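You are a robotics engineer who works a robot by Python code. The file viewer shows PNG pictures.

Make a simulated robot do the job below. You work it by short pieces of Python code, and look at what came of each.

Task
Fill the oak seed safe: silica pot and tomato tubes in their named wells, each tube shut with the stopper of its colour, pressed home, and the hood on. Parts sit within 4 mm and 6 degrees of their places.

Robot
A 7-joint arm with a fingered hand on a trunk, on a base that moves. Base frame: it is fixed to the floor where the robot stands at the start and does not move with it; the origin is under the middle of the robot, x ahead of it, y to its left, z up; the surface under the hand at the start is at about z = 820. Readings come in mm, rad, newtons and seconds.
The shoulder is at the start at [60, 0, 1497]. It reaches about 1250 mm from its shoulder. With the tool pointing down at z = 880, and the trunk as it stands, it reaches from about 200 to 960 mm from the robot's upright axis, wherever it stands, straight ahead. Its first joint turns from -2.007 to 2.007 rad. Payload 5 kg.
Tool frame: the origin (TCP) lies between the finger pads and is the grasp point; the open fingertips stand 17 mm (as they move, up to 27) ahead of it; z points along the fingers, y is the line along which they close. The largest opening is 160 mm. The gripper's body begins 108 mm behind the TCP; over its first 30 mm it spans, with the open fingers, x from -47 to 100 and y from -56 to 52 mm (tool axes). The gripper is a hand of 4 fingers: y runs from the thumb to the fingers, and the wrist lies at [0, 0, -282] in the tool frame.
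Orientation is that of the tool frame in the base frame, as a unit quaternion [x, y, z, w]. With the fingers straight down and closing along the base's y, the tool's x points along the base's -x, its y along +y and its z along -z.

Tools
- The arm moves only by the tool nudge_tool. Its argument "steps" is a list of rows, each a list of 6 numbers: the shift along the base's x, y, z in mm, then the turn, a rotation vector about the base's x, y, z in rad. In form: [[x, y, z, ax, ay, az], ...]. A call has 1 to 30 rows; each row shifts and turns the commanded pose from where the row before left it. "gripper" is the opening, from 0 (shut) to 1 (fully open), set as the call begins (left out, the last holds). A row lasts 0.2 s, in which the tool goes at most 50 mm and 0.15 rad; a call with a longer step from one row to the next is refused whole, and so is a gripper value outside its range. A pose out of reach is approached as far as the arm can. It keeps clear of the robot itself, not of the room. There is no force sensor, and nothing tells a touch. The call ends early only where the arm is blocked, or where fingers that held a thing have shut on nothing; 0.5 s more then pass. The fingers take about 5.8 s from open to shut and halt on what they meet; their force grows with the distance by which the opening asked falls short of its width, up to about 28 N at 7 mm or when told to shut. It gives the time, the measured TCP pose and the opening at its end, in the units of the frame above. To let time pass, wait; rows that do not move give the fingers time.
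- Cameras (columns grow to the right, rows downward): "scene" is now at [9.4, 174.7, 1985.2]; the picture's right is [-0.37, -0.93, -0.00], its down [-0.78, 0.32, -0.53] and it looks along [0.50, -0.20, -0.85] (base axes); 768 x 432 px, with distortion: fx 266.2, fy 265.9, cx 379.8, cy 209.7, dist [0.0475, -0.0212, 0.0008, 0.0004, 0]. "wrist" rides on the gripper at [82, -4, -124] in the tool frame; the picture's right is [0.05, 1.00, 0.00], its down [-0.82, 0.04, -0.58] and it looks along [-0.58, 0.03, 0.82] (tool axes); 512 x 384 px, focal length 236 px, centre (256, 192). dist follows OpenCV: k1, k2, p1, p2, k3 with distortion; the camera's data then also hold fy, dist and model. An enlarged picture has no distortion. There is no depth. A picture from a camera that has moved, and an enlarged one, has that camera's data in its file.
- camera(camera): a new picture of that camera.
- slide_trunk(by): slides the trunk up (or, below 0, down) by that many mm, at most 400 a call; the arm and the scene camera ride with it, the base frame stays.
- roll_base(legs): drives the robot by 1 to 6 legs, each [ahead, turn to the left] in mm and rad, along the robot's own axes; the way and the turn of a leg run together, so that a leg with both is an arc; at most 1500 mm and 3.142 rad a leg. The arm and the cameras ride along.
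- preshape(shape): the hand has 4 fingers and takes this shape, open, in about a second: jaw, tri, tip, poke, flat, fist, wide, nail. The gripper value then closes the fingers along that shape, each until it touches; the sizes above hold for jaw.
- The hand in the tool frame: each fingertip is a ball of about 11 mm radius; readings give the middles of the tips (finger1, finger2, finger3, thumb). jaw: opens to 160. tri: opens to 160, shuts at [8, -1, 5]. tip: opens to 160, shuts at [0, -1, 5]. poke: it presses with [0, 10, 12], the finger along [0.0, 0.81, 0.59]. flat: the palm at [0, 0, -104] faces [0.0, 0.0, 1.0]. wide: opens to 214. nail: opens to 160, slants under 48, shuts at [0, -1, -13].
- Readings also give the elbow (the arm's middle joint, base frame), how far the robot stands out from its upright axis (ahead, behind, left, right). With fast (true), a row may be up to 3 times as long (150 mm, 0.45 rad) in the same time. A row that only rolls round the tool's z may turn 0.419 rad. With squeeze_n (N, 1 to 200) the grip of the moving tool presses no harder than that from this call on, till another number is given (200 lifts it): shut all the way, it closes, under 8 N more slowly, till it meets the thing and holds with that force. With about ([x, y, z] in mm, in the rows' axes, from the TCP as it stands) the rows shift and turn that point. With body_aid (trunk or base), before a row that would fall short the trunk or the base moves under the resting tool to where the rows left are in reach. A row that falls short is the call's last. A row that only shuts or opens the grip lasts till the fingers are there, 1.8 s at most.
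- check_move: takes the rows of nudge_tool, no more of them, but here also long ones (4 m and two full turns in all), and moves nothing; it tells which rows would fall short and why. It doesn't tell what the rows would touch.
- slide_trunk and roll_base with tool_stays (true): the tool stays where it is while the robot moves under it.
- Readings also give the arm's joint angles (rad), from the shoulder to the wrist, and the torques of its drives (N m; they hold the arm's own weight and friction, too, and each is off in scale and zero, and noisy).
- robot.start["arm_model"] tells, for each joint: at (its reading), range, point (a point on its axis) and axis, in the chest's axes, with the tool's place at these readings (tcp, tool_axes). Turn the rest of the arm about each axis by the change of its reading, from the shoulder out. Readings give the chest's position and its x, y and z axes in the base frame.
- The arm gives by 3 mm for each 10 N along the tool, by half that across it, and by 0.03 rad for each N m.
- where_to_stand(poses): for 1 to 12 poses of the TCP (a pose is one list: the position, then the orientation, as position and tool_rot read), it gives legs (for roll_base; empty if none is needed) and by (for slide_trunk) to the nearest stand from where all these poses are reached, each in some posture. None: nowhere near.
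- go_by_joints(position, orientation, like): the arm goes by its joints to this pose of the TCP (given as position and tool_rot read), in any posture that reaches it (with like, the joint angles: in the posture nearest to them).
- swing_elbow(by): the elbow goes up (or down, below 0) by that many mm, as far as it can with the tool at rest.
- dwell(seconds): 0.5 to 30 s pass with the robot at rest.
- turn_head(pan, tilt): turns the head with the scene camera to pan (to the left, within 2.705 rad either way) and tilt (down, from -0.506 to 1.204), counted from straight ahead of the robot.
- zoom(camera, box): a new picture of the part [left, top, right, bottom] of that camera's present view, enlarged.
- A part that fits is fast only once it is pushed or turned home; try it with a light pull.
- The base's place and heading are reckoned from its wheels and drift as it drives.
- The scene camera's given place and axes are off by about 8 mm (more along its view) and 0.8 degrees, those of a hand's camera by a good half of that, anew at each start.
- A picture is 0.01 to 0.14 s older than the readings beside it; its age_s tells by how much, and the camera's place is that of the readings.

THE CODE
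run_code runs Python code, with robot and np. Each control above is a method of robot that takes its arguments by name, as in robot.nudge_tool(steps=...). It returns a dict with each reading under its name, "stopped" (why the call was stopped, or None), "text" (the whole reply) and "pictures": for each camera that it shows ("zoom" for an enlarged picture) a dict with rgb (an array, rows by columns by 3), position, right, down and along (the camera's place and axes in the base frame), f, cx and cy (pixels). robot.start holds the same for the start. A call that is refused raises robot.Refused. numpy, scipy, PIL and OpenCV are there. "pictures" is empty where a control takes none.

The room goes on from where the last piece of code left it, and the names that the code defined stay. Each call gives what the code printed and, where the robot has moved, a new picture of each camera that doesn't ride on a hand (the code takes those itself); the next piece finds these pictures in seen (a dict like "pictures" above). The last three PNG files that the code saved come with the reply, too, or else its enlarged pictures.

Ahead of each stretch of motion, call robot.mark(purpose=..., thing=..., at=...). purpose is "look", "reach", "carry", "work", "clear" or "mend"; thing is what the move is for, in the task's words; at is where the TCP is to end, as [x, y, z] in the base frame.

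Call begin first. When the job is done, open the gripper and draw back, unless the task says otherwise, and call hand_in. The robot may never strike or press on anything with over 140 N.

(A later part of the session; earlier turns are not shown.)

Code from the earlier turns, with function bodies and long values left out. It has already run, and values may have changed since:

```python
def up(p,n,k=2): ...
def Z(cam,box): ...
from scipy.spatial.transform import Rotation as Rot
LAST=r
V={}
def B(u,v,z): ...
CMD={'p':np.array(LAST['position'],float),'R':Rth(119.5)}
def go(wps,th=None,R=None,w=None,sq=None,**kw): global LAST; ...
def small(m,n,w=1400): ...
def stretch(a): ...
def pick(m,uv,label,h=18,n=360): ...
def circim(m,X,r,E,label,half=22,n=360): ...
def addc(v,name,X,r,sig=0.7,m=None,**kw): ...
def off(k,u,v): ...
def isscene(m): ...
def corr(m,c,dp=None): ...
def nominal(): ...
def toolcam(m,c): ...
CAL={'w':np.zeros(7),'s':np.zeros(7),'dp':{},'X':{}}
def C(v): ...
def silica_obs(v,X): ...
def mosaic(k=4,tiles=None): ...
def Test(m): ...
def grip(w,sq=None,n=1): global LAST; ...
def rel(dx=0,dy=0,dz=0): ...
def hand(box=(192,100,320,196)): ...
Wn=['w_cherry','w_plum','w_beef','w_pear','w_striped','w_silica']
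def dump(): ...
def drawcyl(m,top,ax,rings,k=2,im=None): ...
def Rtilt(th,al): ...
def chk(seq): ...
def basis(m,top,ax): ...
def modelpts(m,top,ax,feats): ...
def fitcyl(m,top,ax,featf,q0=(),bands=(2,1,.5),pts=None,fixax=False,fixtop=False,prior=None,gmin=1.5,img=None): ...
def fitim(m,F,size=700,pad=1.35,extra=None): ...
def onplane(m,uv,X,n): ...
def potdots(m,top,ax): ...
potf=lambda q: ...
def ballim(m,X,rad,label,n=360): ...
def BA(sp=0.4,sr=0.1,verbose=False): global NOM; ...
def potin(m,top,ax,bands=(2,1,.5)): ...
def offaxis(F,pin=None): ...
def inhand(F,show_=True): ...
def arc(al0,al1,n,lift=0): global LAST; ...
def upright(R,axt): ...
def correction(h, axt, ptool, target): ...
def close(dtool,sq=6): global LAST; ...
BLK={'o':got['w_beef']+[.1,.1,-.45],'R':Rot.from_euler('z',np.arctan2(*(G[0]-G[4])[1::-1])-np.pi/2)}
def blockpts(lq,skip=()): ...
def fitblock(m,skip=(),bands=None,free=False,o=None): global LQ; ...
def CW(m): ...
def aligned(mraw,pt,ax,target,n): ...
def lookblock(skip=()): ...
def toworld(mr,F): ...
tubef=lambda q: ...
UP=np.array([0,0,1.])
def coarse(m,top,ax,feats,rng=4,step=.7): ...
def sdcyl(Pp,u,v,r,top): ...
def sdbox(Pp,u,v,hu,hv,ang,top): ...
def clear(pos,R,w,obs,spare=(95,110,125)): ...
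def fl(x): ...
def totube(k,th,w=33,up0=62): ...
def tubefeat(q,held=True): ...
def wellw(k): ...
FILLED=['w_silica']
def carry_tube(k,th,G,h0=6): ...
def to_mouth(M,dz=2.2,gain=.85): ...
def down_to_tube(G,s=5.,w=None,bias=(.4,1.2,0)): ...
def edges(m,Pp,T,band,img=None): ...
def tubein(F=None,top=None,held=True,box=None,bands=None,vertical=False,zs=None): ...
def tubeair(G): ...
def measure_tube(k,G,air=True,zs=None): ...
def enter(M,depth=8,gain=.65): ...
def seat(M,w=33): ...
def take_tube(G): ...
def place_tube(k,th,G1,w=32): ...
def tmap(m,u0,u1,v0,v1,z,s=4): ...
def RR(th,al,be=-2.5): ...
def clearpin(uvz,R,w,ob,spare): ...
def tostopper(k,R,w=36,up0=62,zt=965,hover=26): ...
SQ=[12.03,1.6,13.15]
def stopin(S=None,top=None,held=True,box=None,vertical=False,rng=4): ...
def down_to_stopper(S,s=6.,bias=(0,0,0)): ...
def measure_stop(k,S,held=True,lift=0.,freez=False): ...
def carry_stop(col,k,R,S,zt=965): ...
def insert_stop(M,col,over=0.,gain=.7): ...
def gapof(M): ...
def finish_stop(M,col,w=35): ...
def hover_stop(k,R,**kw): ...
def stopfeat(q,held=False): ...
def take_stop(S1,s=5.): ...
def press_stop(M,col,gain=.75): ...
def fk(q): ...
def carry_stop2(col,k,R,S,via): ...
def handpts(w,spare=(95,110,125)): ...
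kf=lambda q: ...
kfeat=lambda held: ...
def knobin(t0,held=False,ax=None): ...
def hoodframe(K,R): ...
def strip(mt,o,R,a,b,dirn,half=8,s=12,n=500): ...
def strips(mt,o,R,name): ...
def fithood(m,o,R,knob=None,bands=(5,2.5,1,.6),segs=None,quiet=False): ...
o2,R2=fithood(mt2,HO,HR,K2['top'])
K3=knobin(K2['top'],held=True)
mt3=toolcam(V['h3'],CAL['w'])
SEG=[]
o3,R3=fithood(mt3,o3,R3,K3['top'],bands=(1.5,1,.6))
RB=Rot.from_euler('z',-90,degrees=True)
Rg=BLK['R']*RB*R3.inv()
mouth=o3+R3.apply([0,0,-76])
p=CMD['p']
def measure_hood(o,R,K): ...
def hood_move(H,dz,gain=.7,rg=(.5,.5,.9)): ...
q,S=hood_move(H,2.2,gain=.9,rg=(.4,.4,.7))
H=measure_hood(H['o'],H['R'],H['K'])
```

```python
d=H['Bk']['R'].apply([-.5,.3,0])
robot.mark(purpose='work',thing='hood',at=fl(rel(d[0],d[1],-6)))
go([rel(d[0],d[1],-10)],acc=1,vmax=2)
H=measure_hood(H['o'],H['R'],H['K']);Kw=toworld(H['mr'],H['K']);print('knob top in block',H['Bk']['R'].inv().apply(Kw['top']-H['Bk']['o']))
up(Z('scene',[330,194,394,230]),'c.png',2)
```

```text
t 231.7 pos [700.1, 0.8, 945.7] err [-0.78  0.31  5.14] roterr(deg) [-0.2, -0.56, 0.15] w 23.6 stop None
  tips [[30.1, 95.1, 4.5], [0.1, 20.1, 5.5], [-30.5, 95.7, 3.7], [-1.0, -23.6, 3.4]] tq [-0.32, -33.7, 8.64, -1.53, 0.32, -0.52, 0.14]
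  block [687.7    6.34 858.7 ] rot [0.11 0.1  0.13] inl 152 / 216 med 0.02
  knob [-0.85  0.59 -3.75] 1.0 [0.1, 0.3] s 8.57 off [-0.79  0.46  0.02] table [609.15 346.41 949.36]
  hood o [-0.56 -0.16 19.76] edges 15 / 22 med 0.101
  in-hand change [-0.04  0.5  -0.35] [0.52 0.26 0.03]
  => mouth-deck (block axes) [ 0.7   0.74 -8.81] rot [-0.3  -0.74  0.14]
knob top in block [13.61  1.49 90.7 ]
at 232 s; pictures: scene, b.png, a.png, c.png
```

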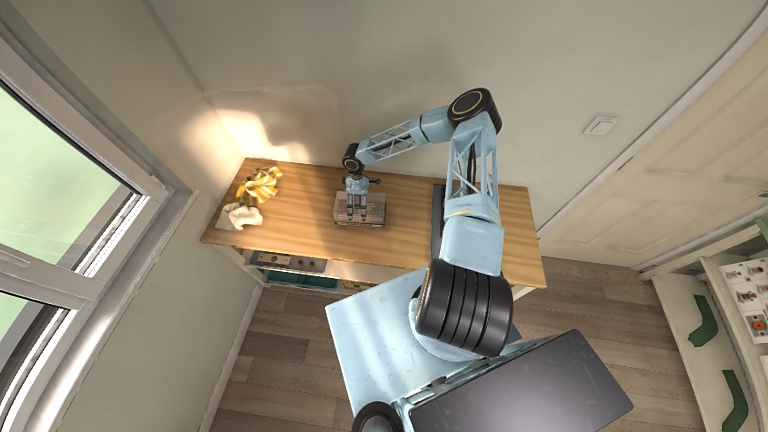

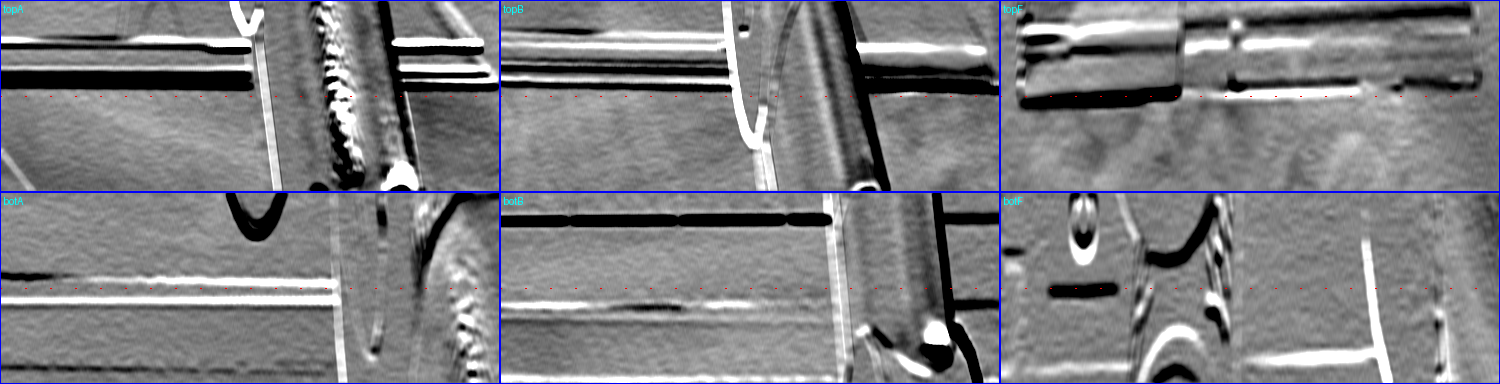

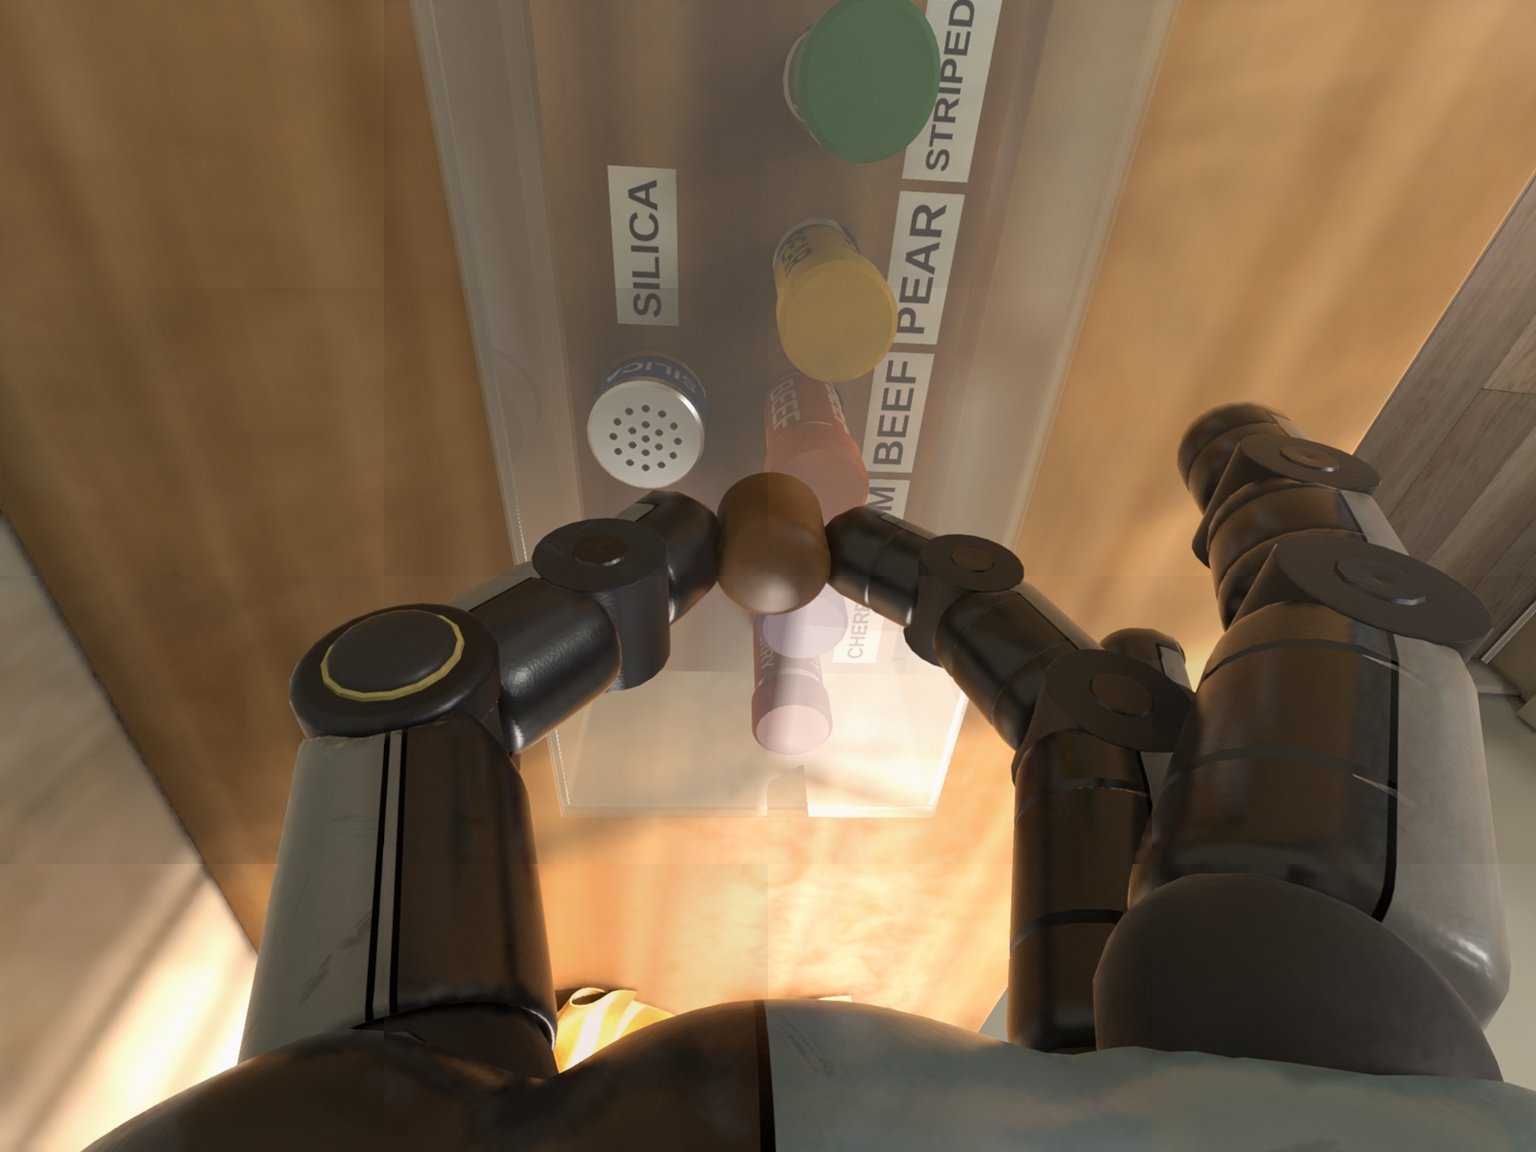

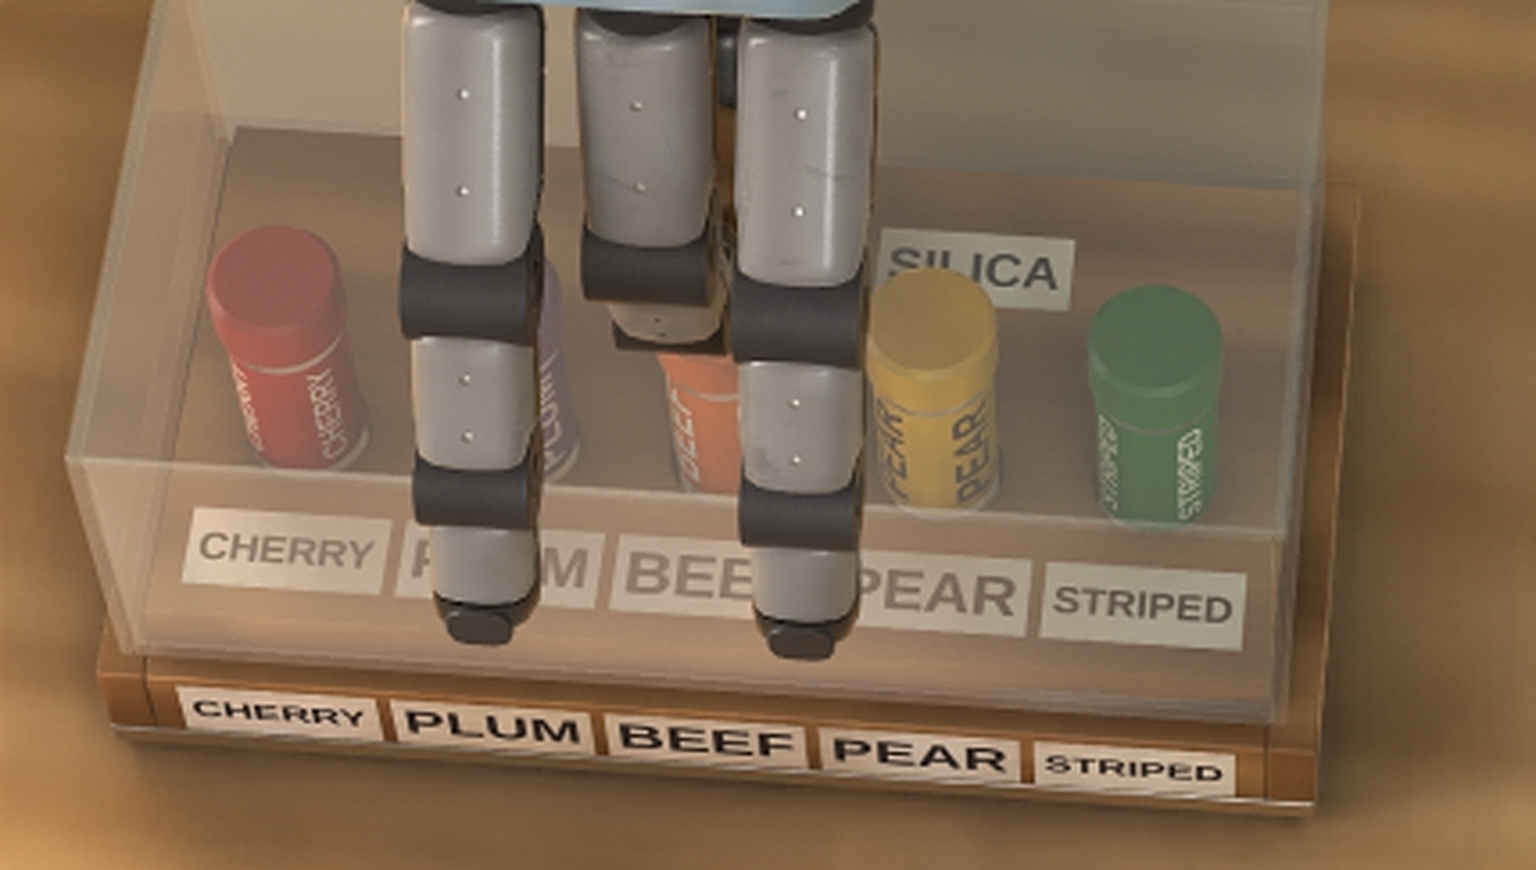

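```python
end=B(560,130,1100)
robot.mark(purpose='clear',thing='hood',at=fl(end))
go([rel(0,0,4.5)],w=160,acc=1.5,vmax=1.5,nmin=5)
assert LAST['gripper_width']>32
go([rel(0,0,75),end],th=150,rad=45,vmax=30,acc=7,rotspan=(.25,1),nmin=17)
zf_=Z('scene',[326,186,398,230]);up(zf_,'a.png',2)
m=corr(zf_,CAL['s']);Bk=fitblock(m,tuple(FILLED))
for k in Wn[:5]:
    t0=Bk['W'][k]+Bk['n']*56.8;G=fitcyl(m,t0,Bk['n'],lambda q:stopfeat(SQ),fixax=True,bands=(1.5,1,.7),gmin=.8,prior=lambda tp,a,q:((tp-t0)@Bk['n'])/.01);print(k,Bk['R'].inv().apply(G['top']-t0),round(G['inl'],2))
t0=Bk['o']+Bk['R'].apply([13.85,0,90]);G=fitcyl(m,t0,Bk['n'],lambda q:kfeat(False),fixax=True,bands=(2,1,.7),gmin=.8,prior=lambda tp,a,q:((tp-t0)@Bk['n'])/.01);print('knob',Bk['R'].inv().apply(G['top']-t0),G['inl'])
V['end']=mosaic();small(V['end'],'b.png',1400)
up(Z('scene',[190,130,560,320]),'c.png',2)
```

```text
t 235.6 pos [699.1, 2.1, 944.8] err [-1.78  1.61 -0.26] roterr(deg) [-0.15, 0.0, 0.25] w 159.3 stop None
  tips [[30.4, 124.4, -13.9], [0.1, 91.2, 6.0], [-29.7, 124.1, -15.2], [0.1, -91.5, 3.7]] tq [1.62, -39.35, 12.89, -1.49, 0.25, 0.09, 0.02]
t 239.3 pos [550.4, -161.1, 1101.0] err [-1.01  1.51  1.  ] roterr(deg) [0.03, -0.11, 0.1] w 159.3 stop None
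  tips [[30.4, 124.4, -13.9], [0.1, 91.2, 6.0], [-29.7, 124.1, -15.2], [0.1, -91.5, 3.7]] tq [0.55, -33.23, 10.82, -1.81, -0.06, -0.08, 0.18]
  block [688.67   7.28 860.72] rot [ 0.07  0.07 -0.07] inl 209 / 216 med 0.02
w_cherry [ 0.24  0.59 -0.  ] 0.96
w_plum [ 0.41  0.31 -0.  ] 0.97
w_beef [ 0.56 -0.94  0.  ] 0.88
w_pear [-0.27  0.72 -0.  ] 0.97
w_striped [-1.08 -0.41 -0.  ] 0.71
knob [0.25 1.36 0.  ] 1.0
at 239 s; pictures: scene, a.png, b.png, c.png
```

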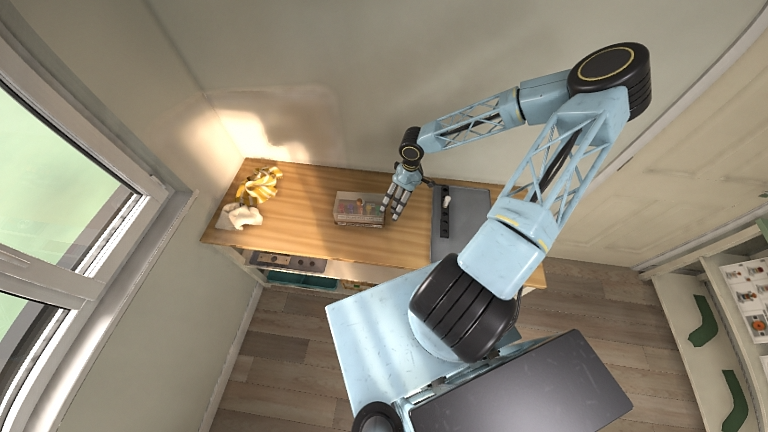

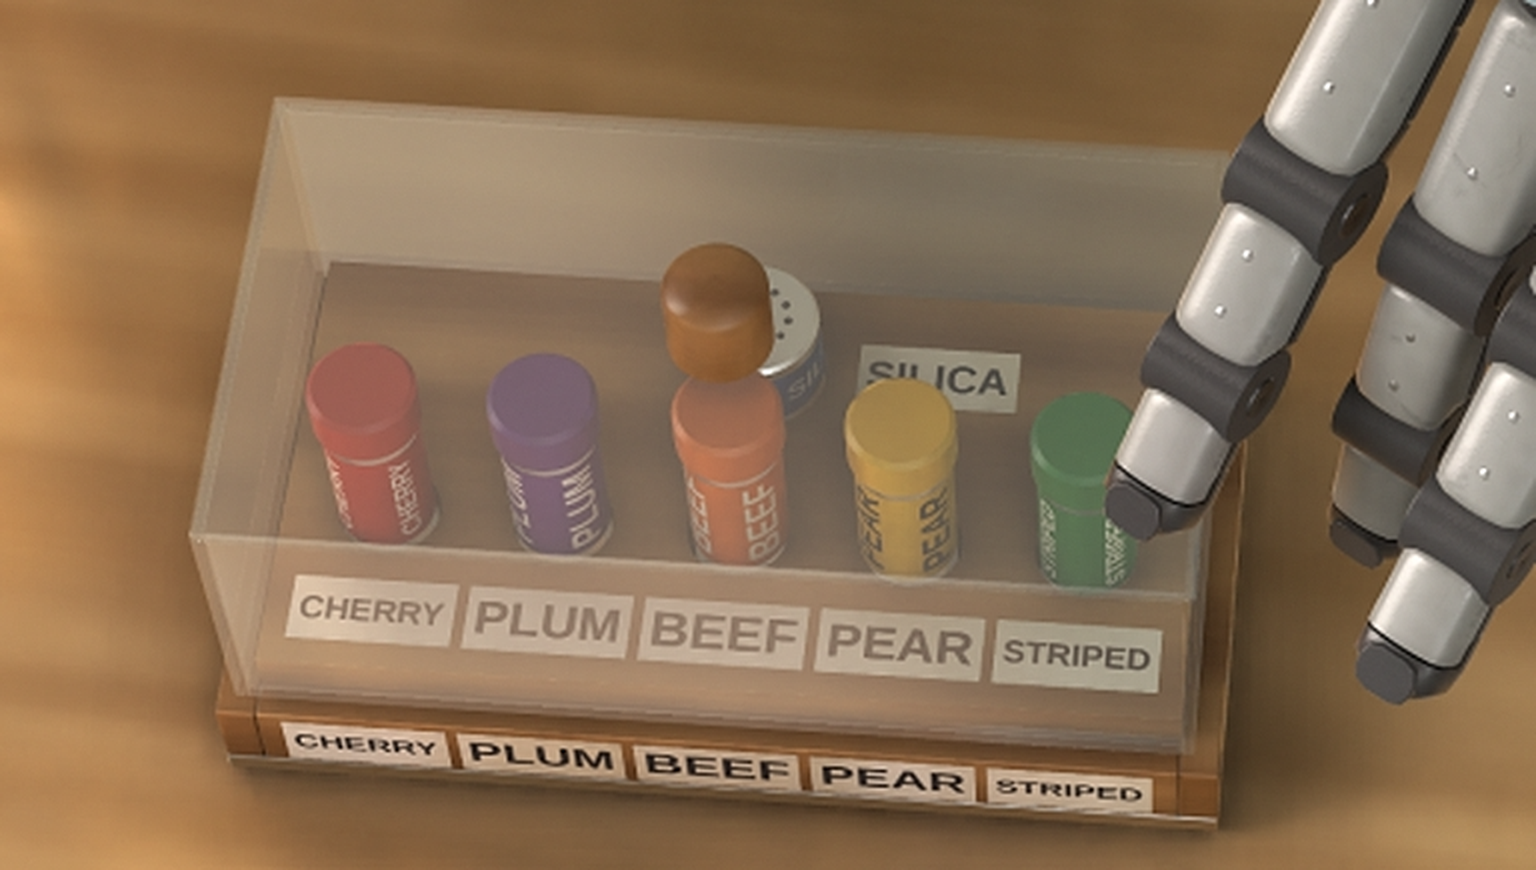

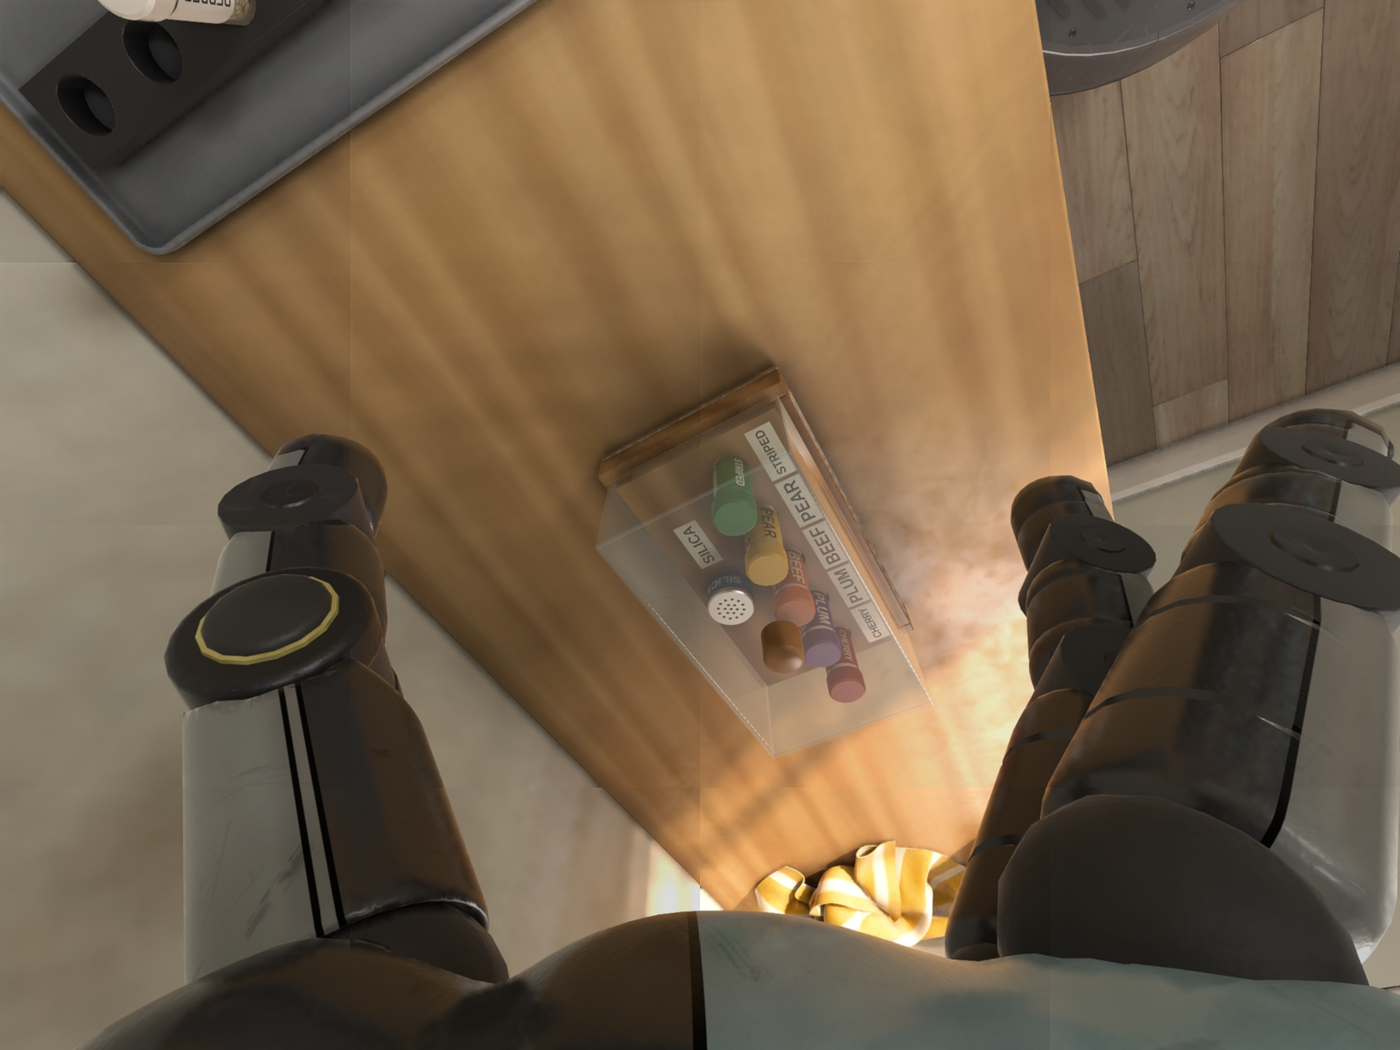

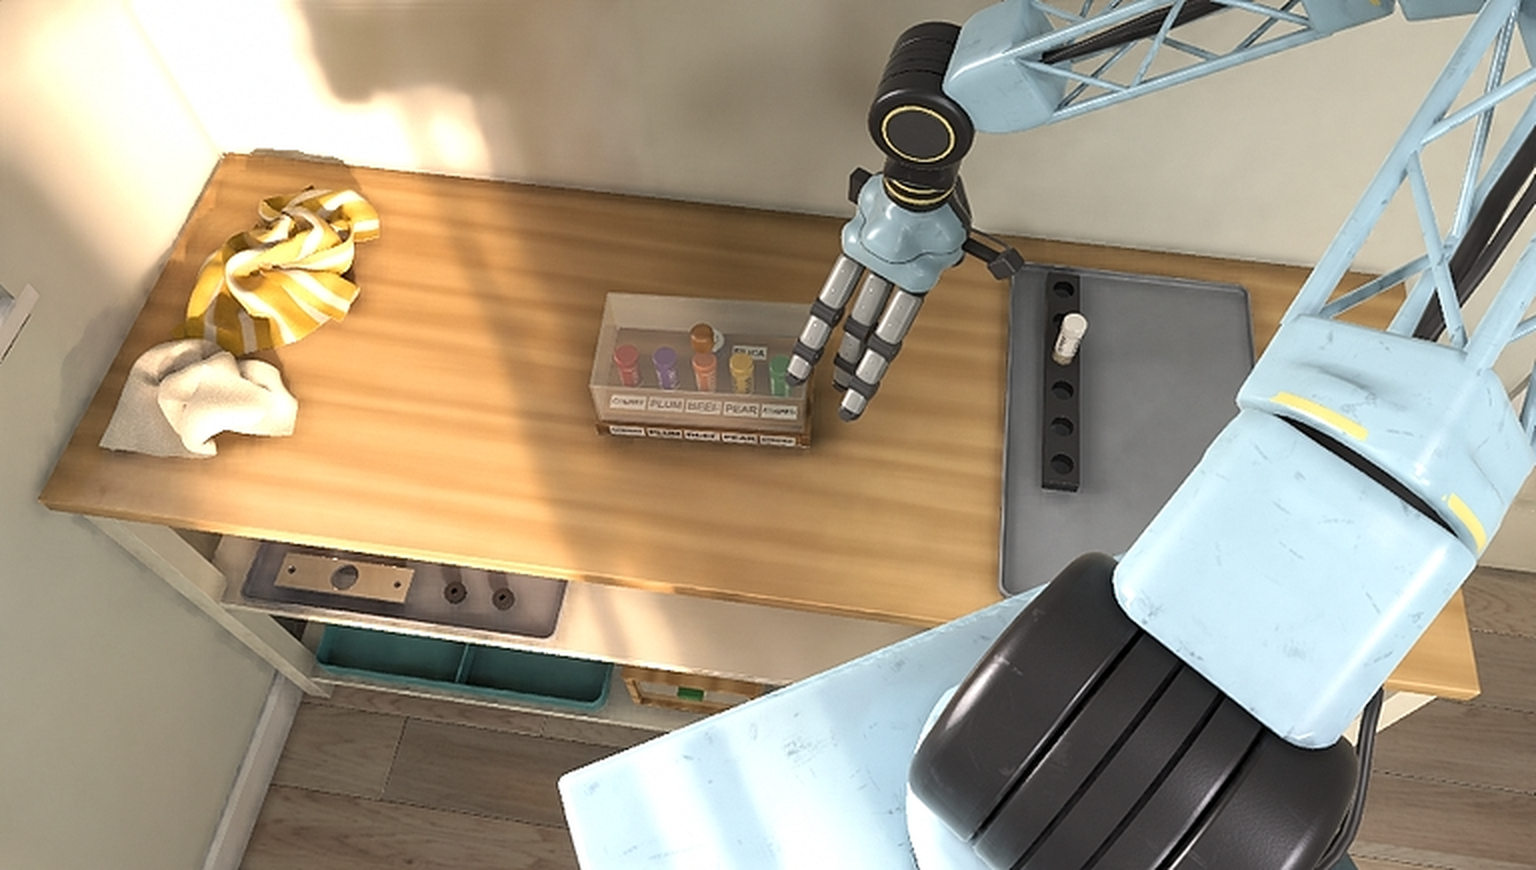

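Request:
hand_in()

```text
Handed in.
```

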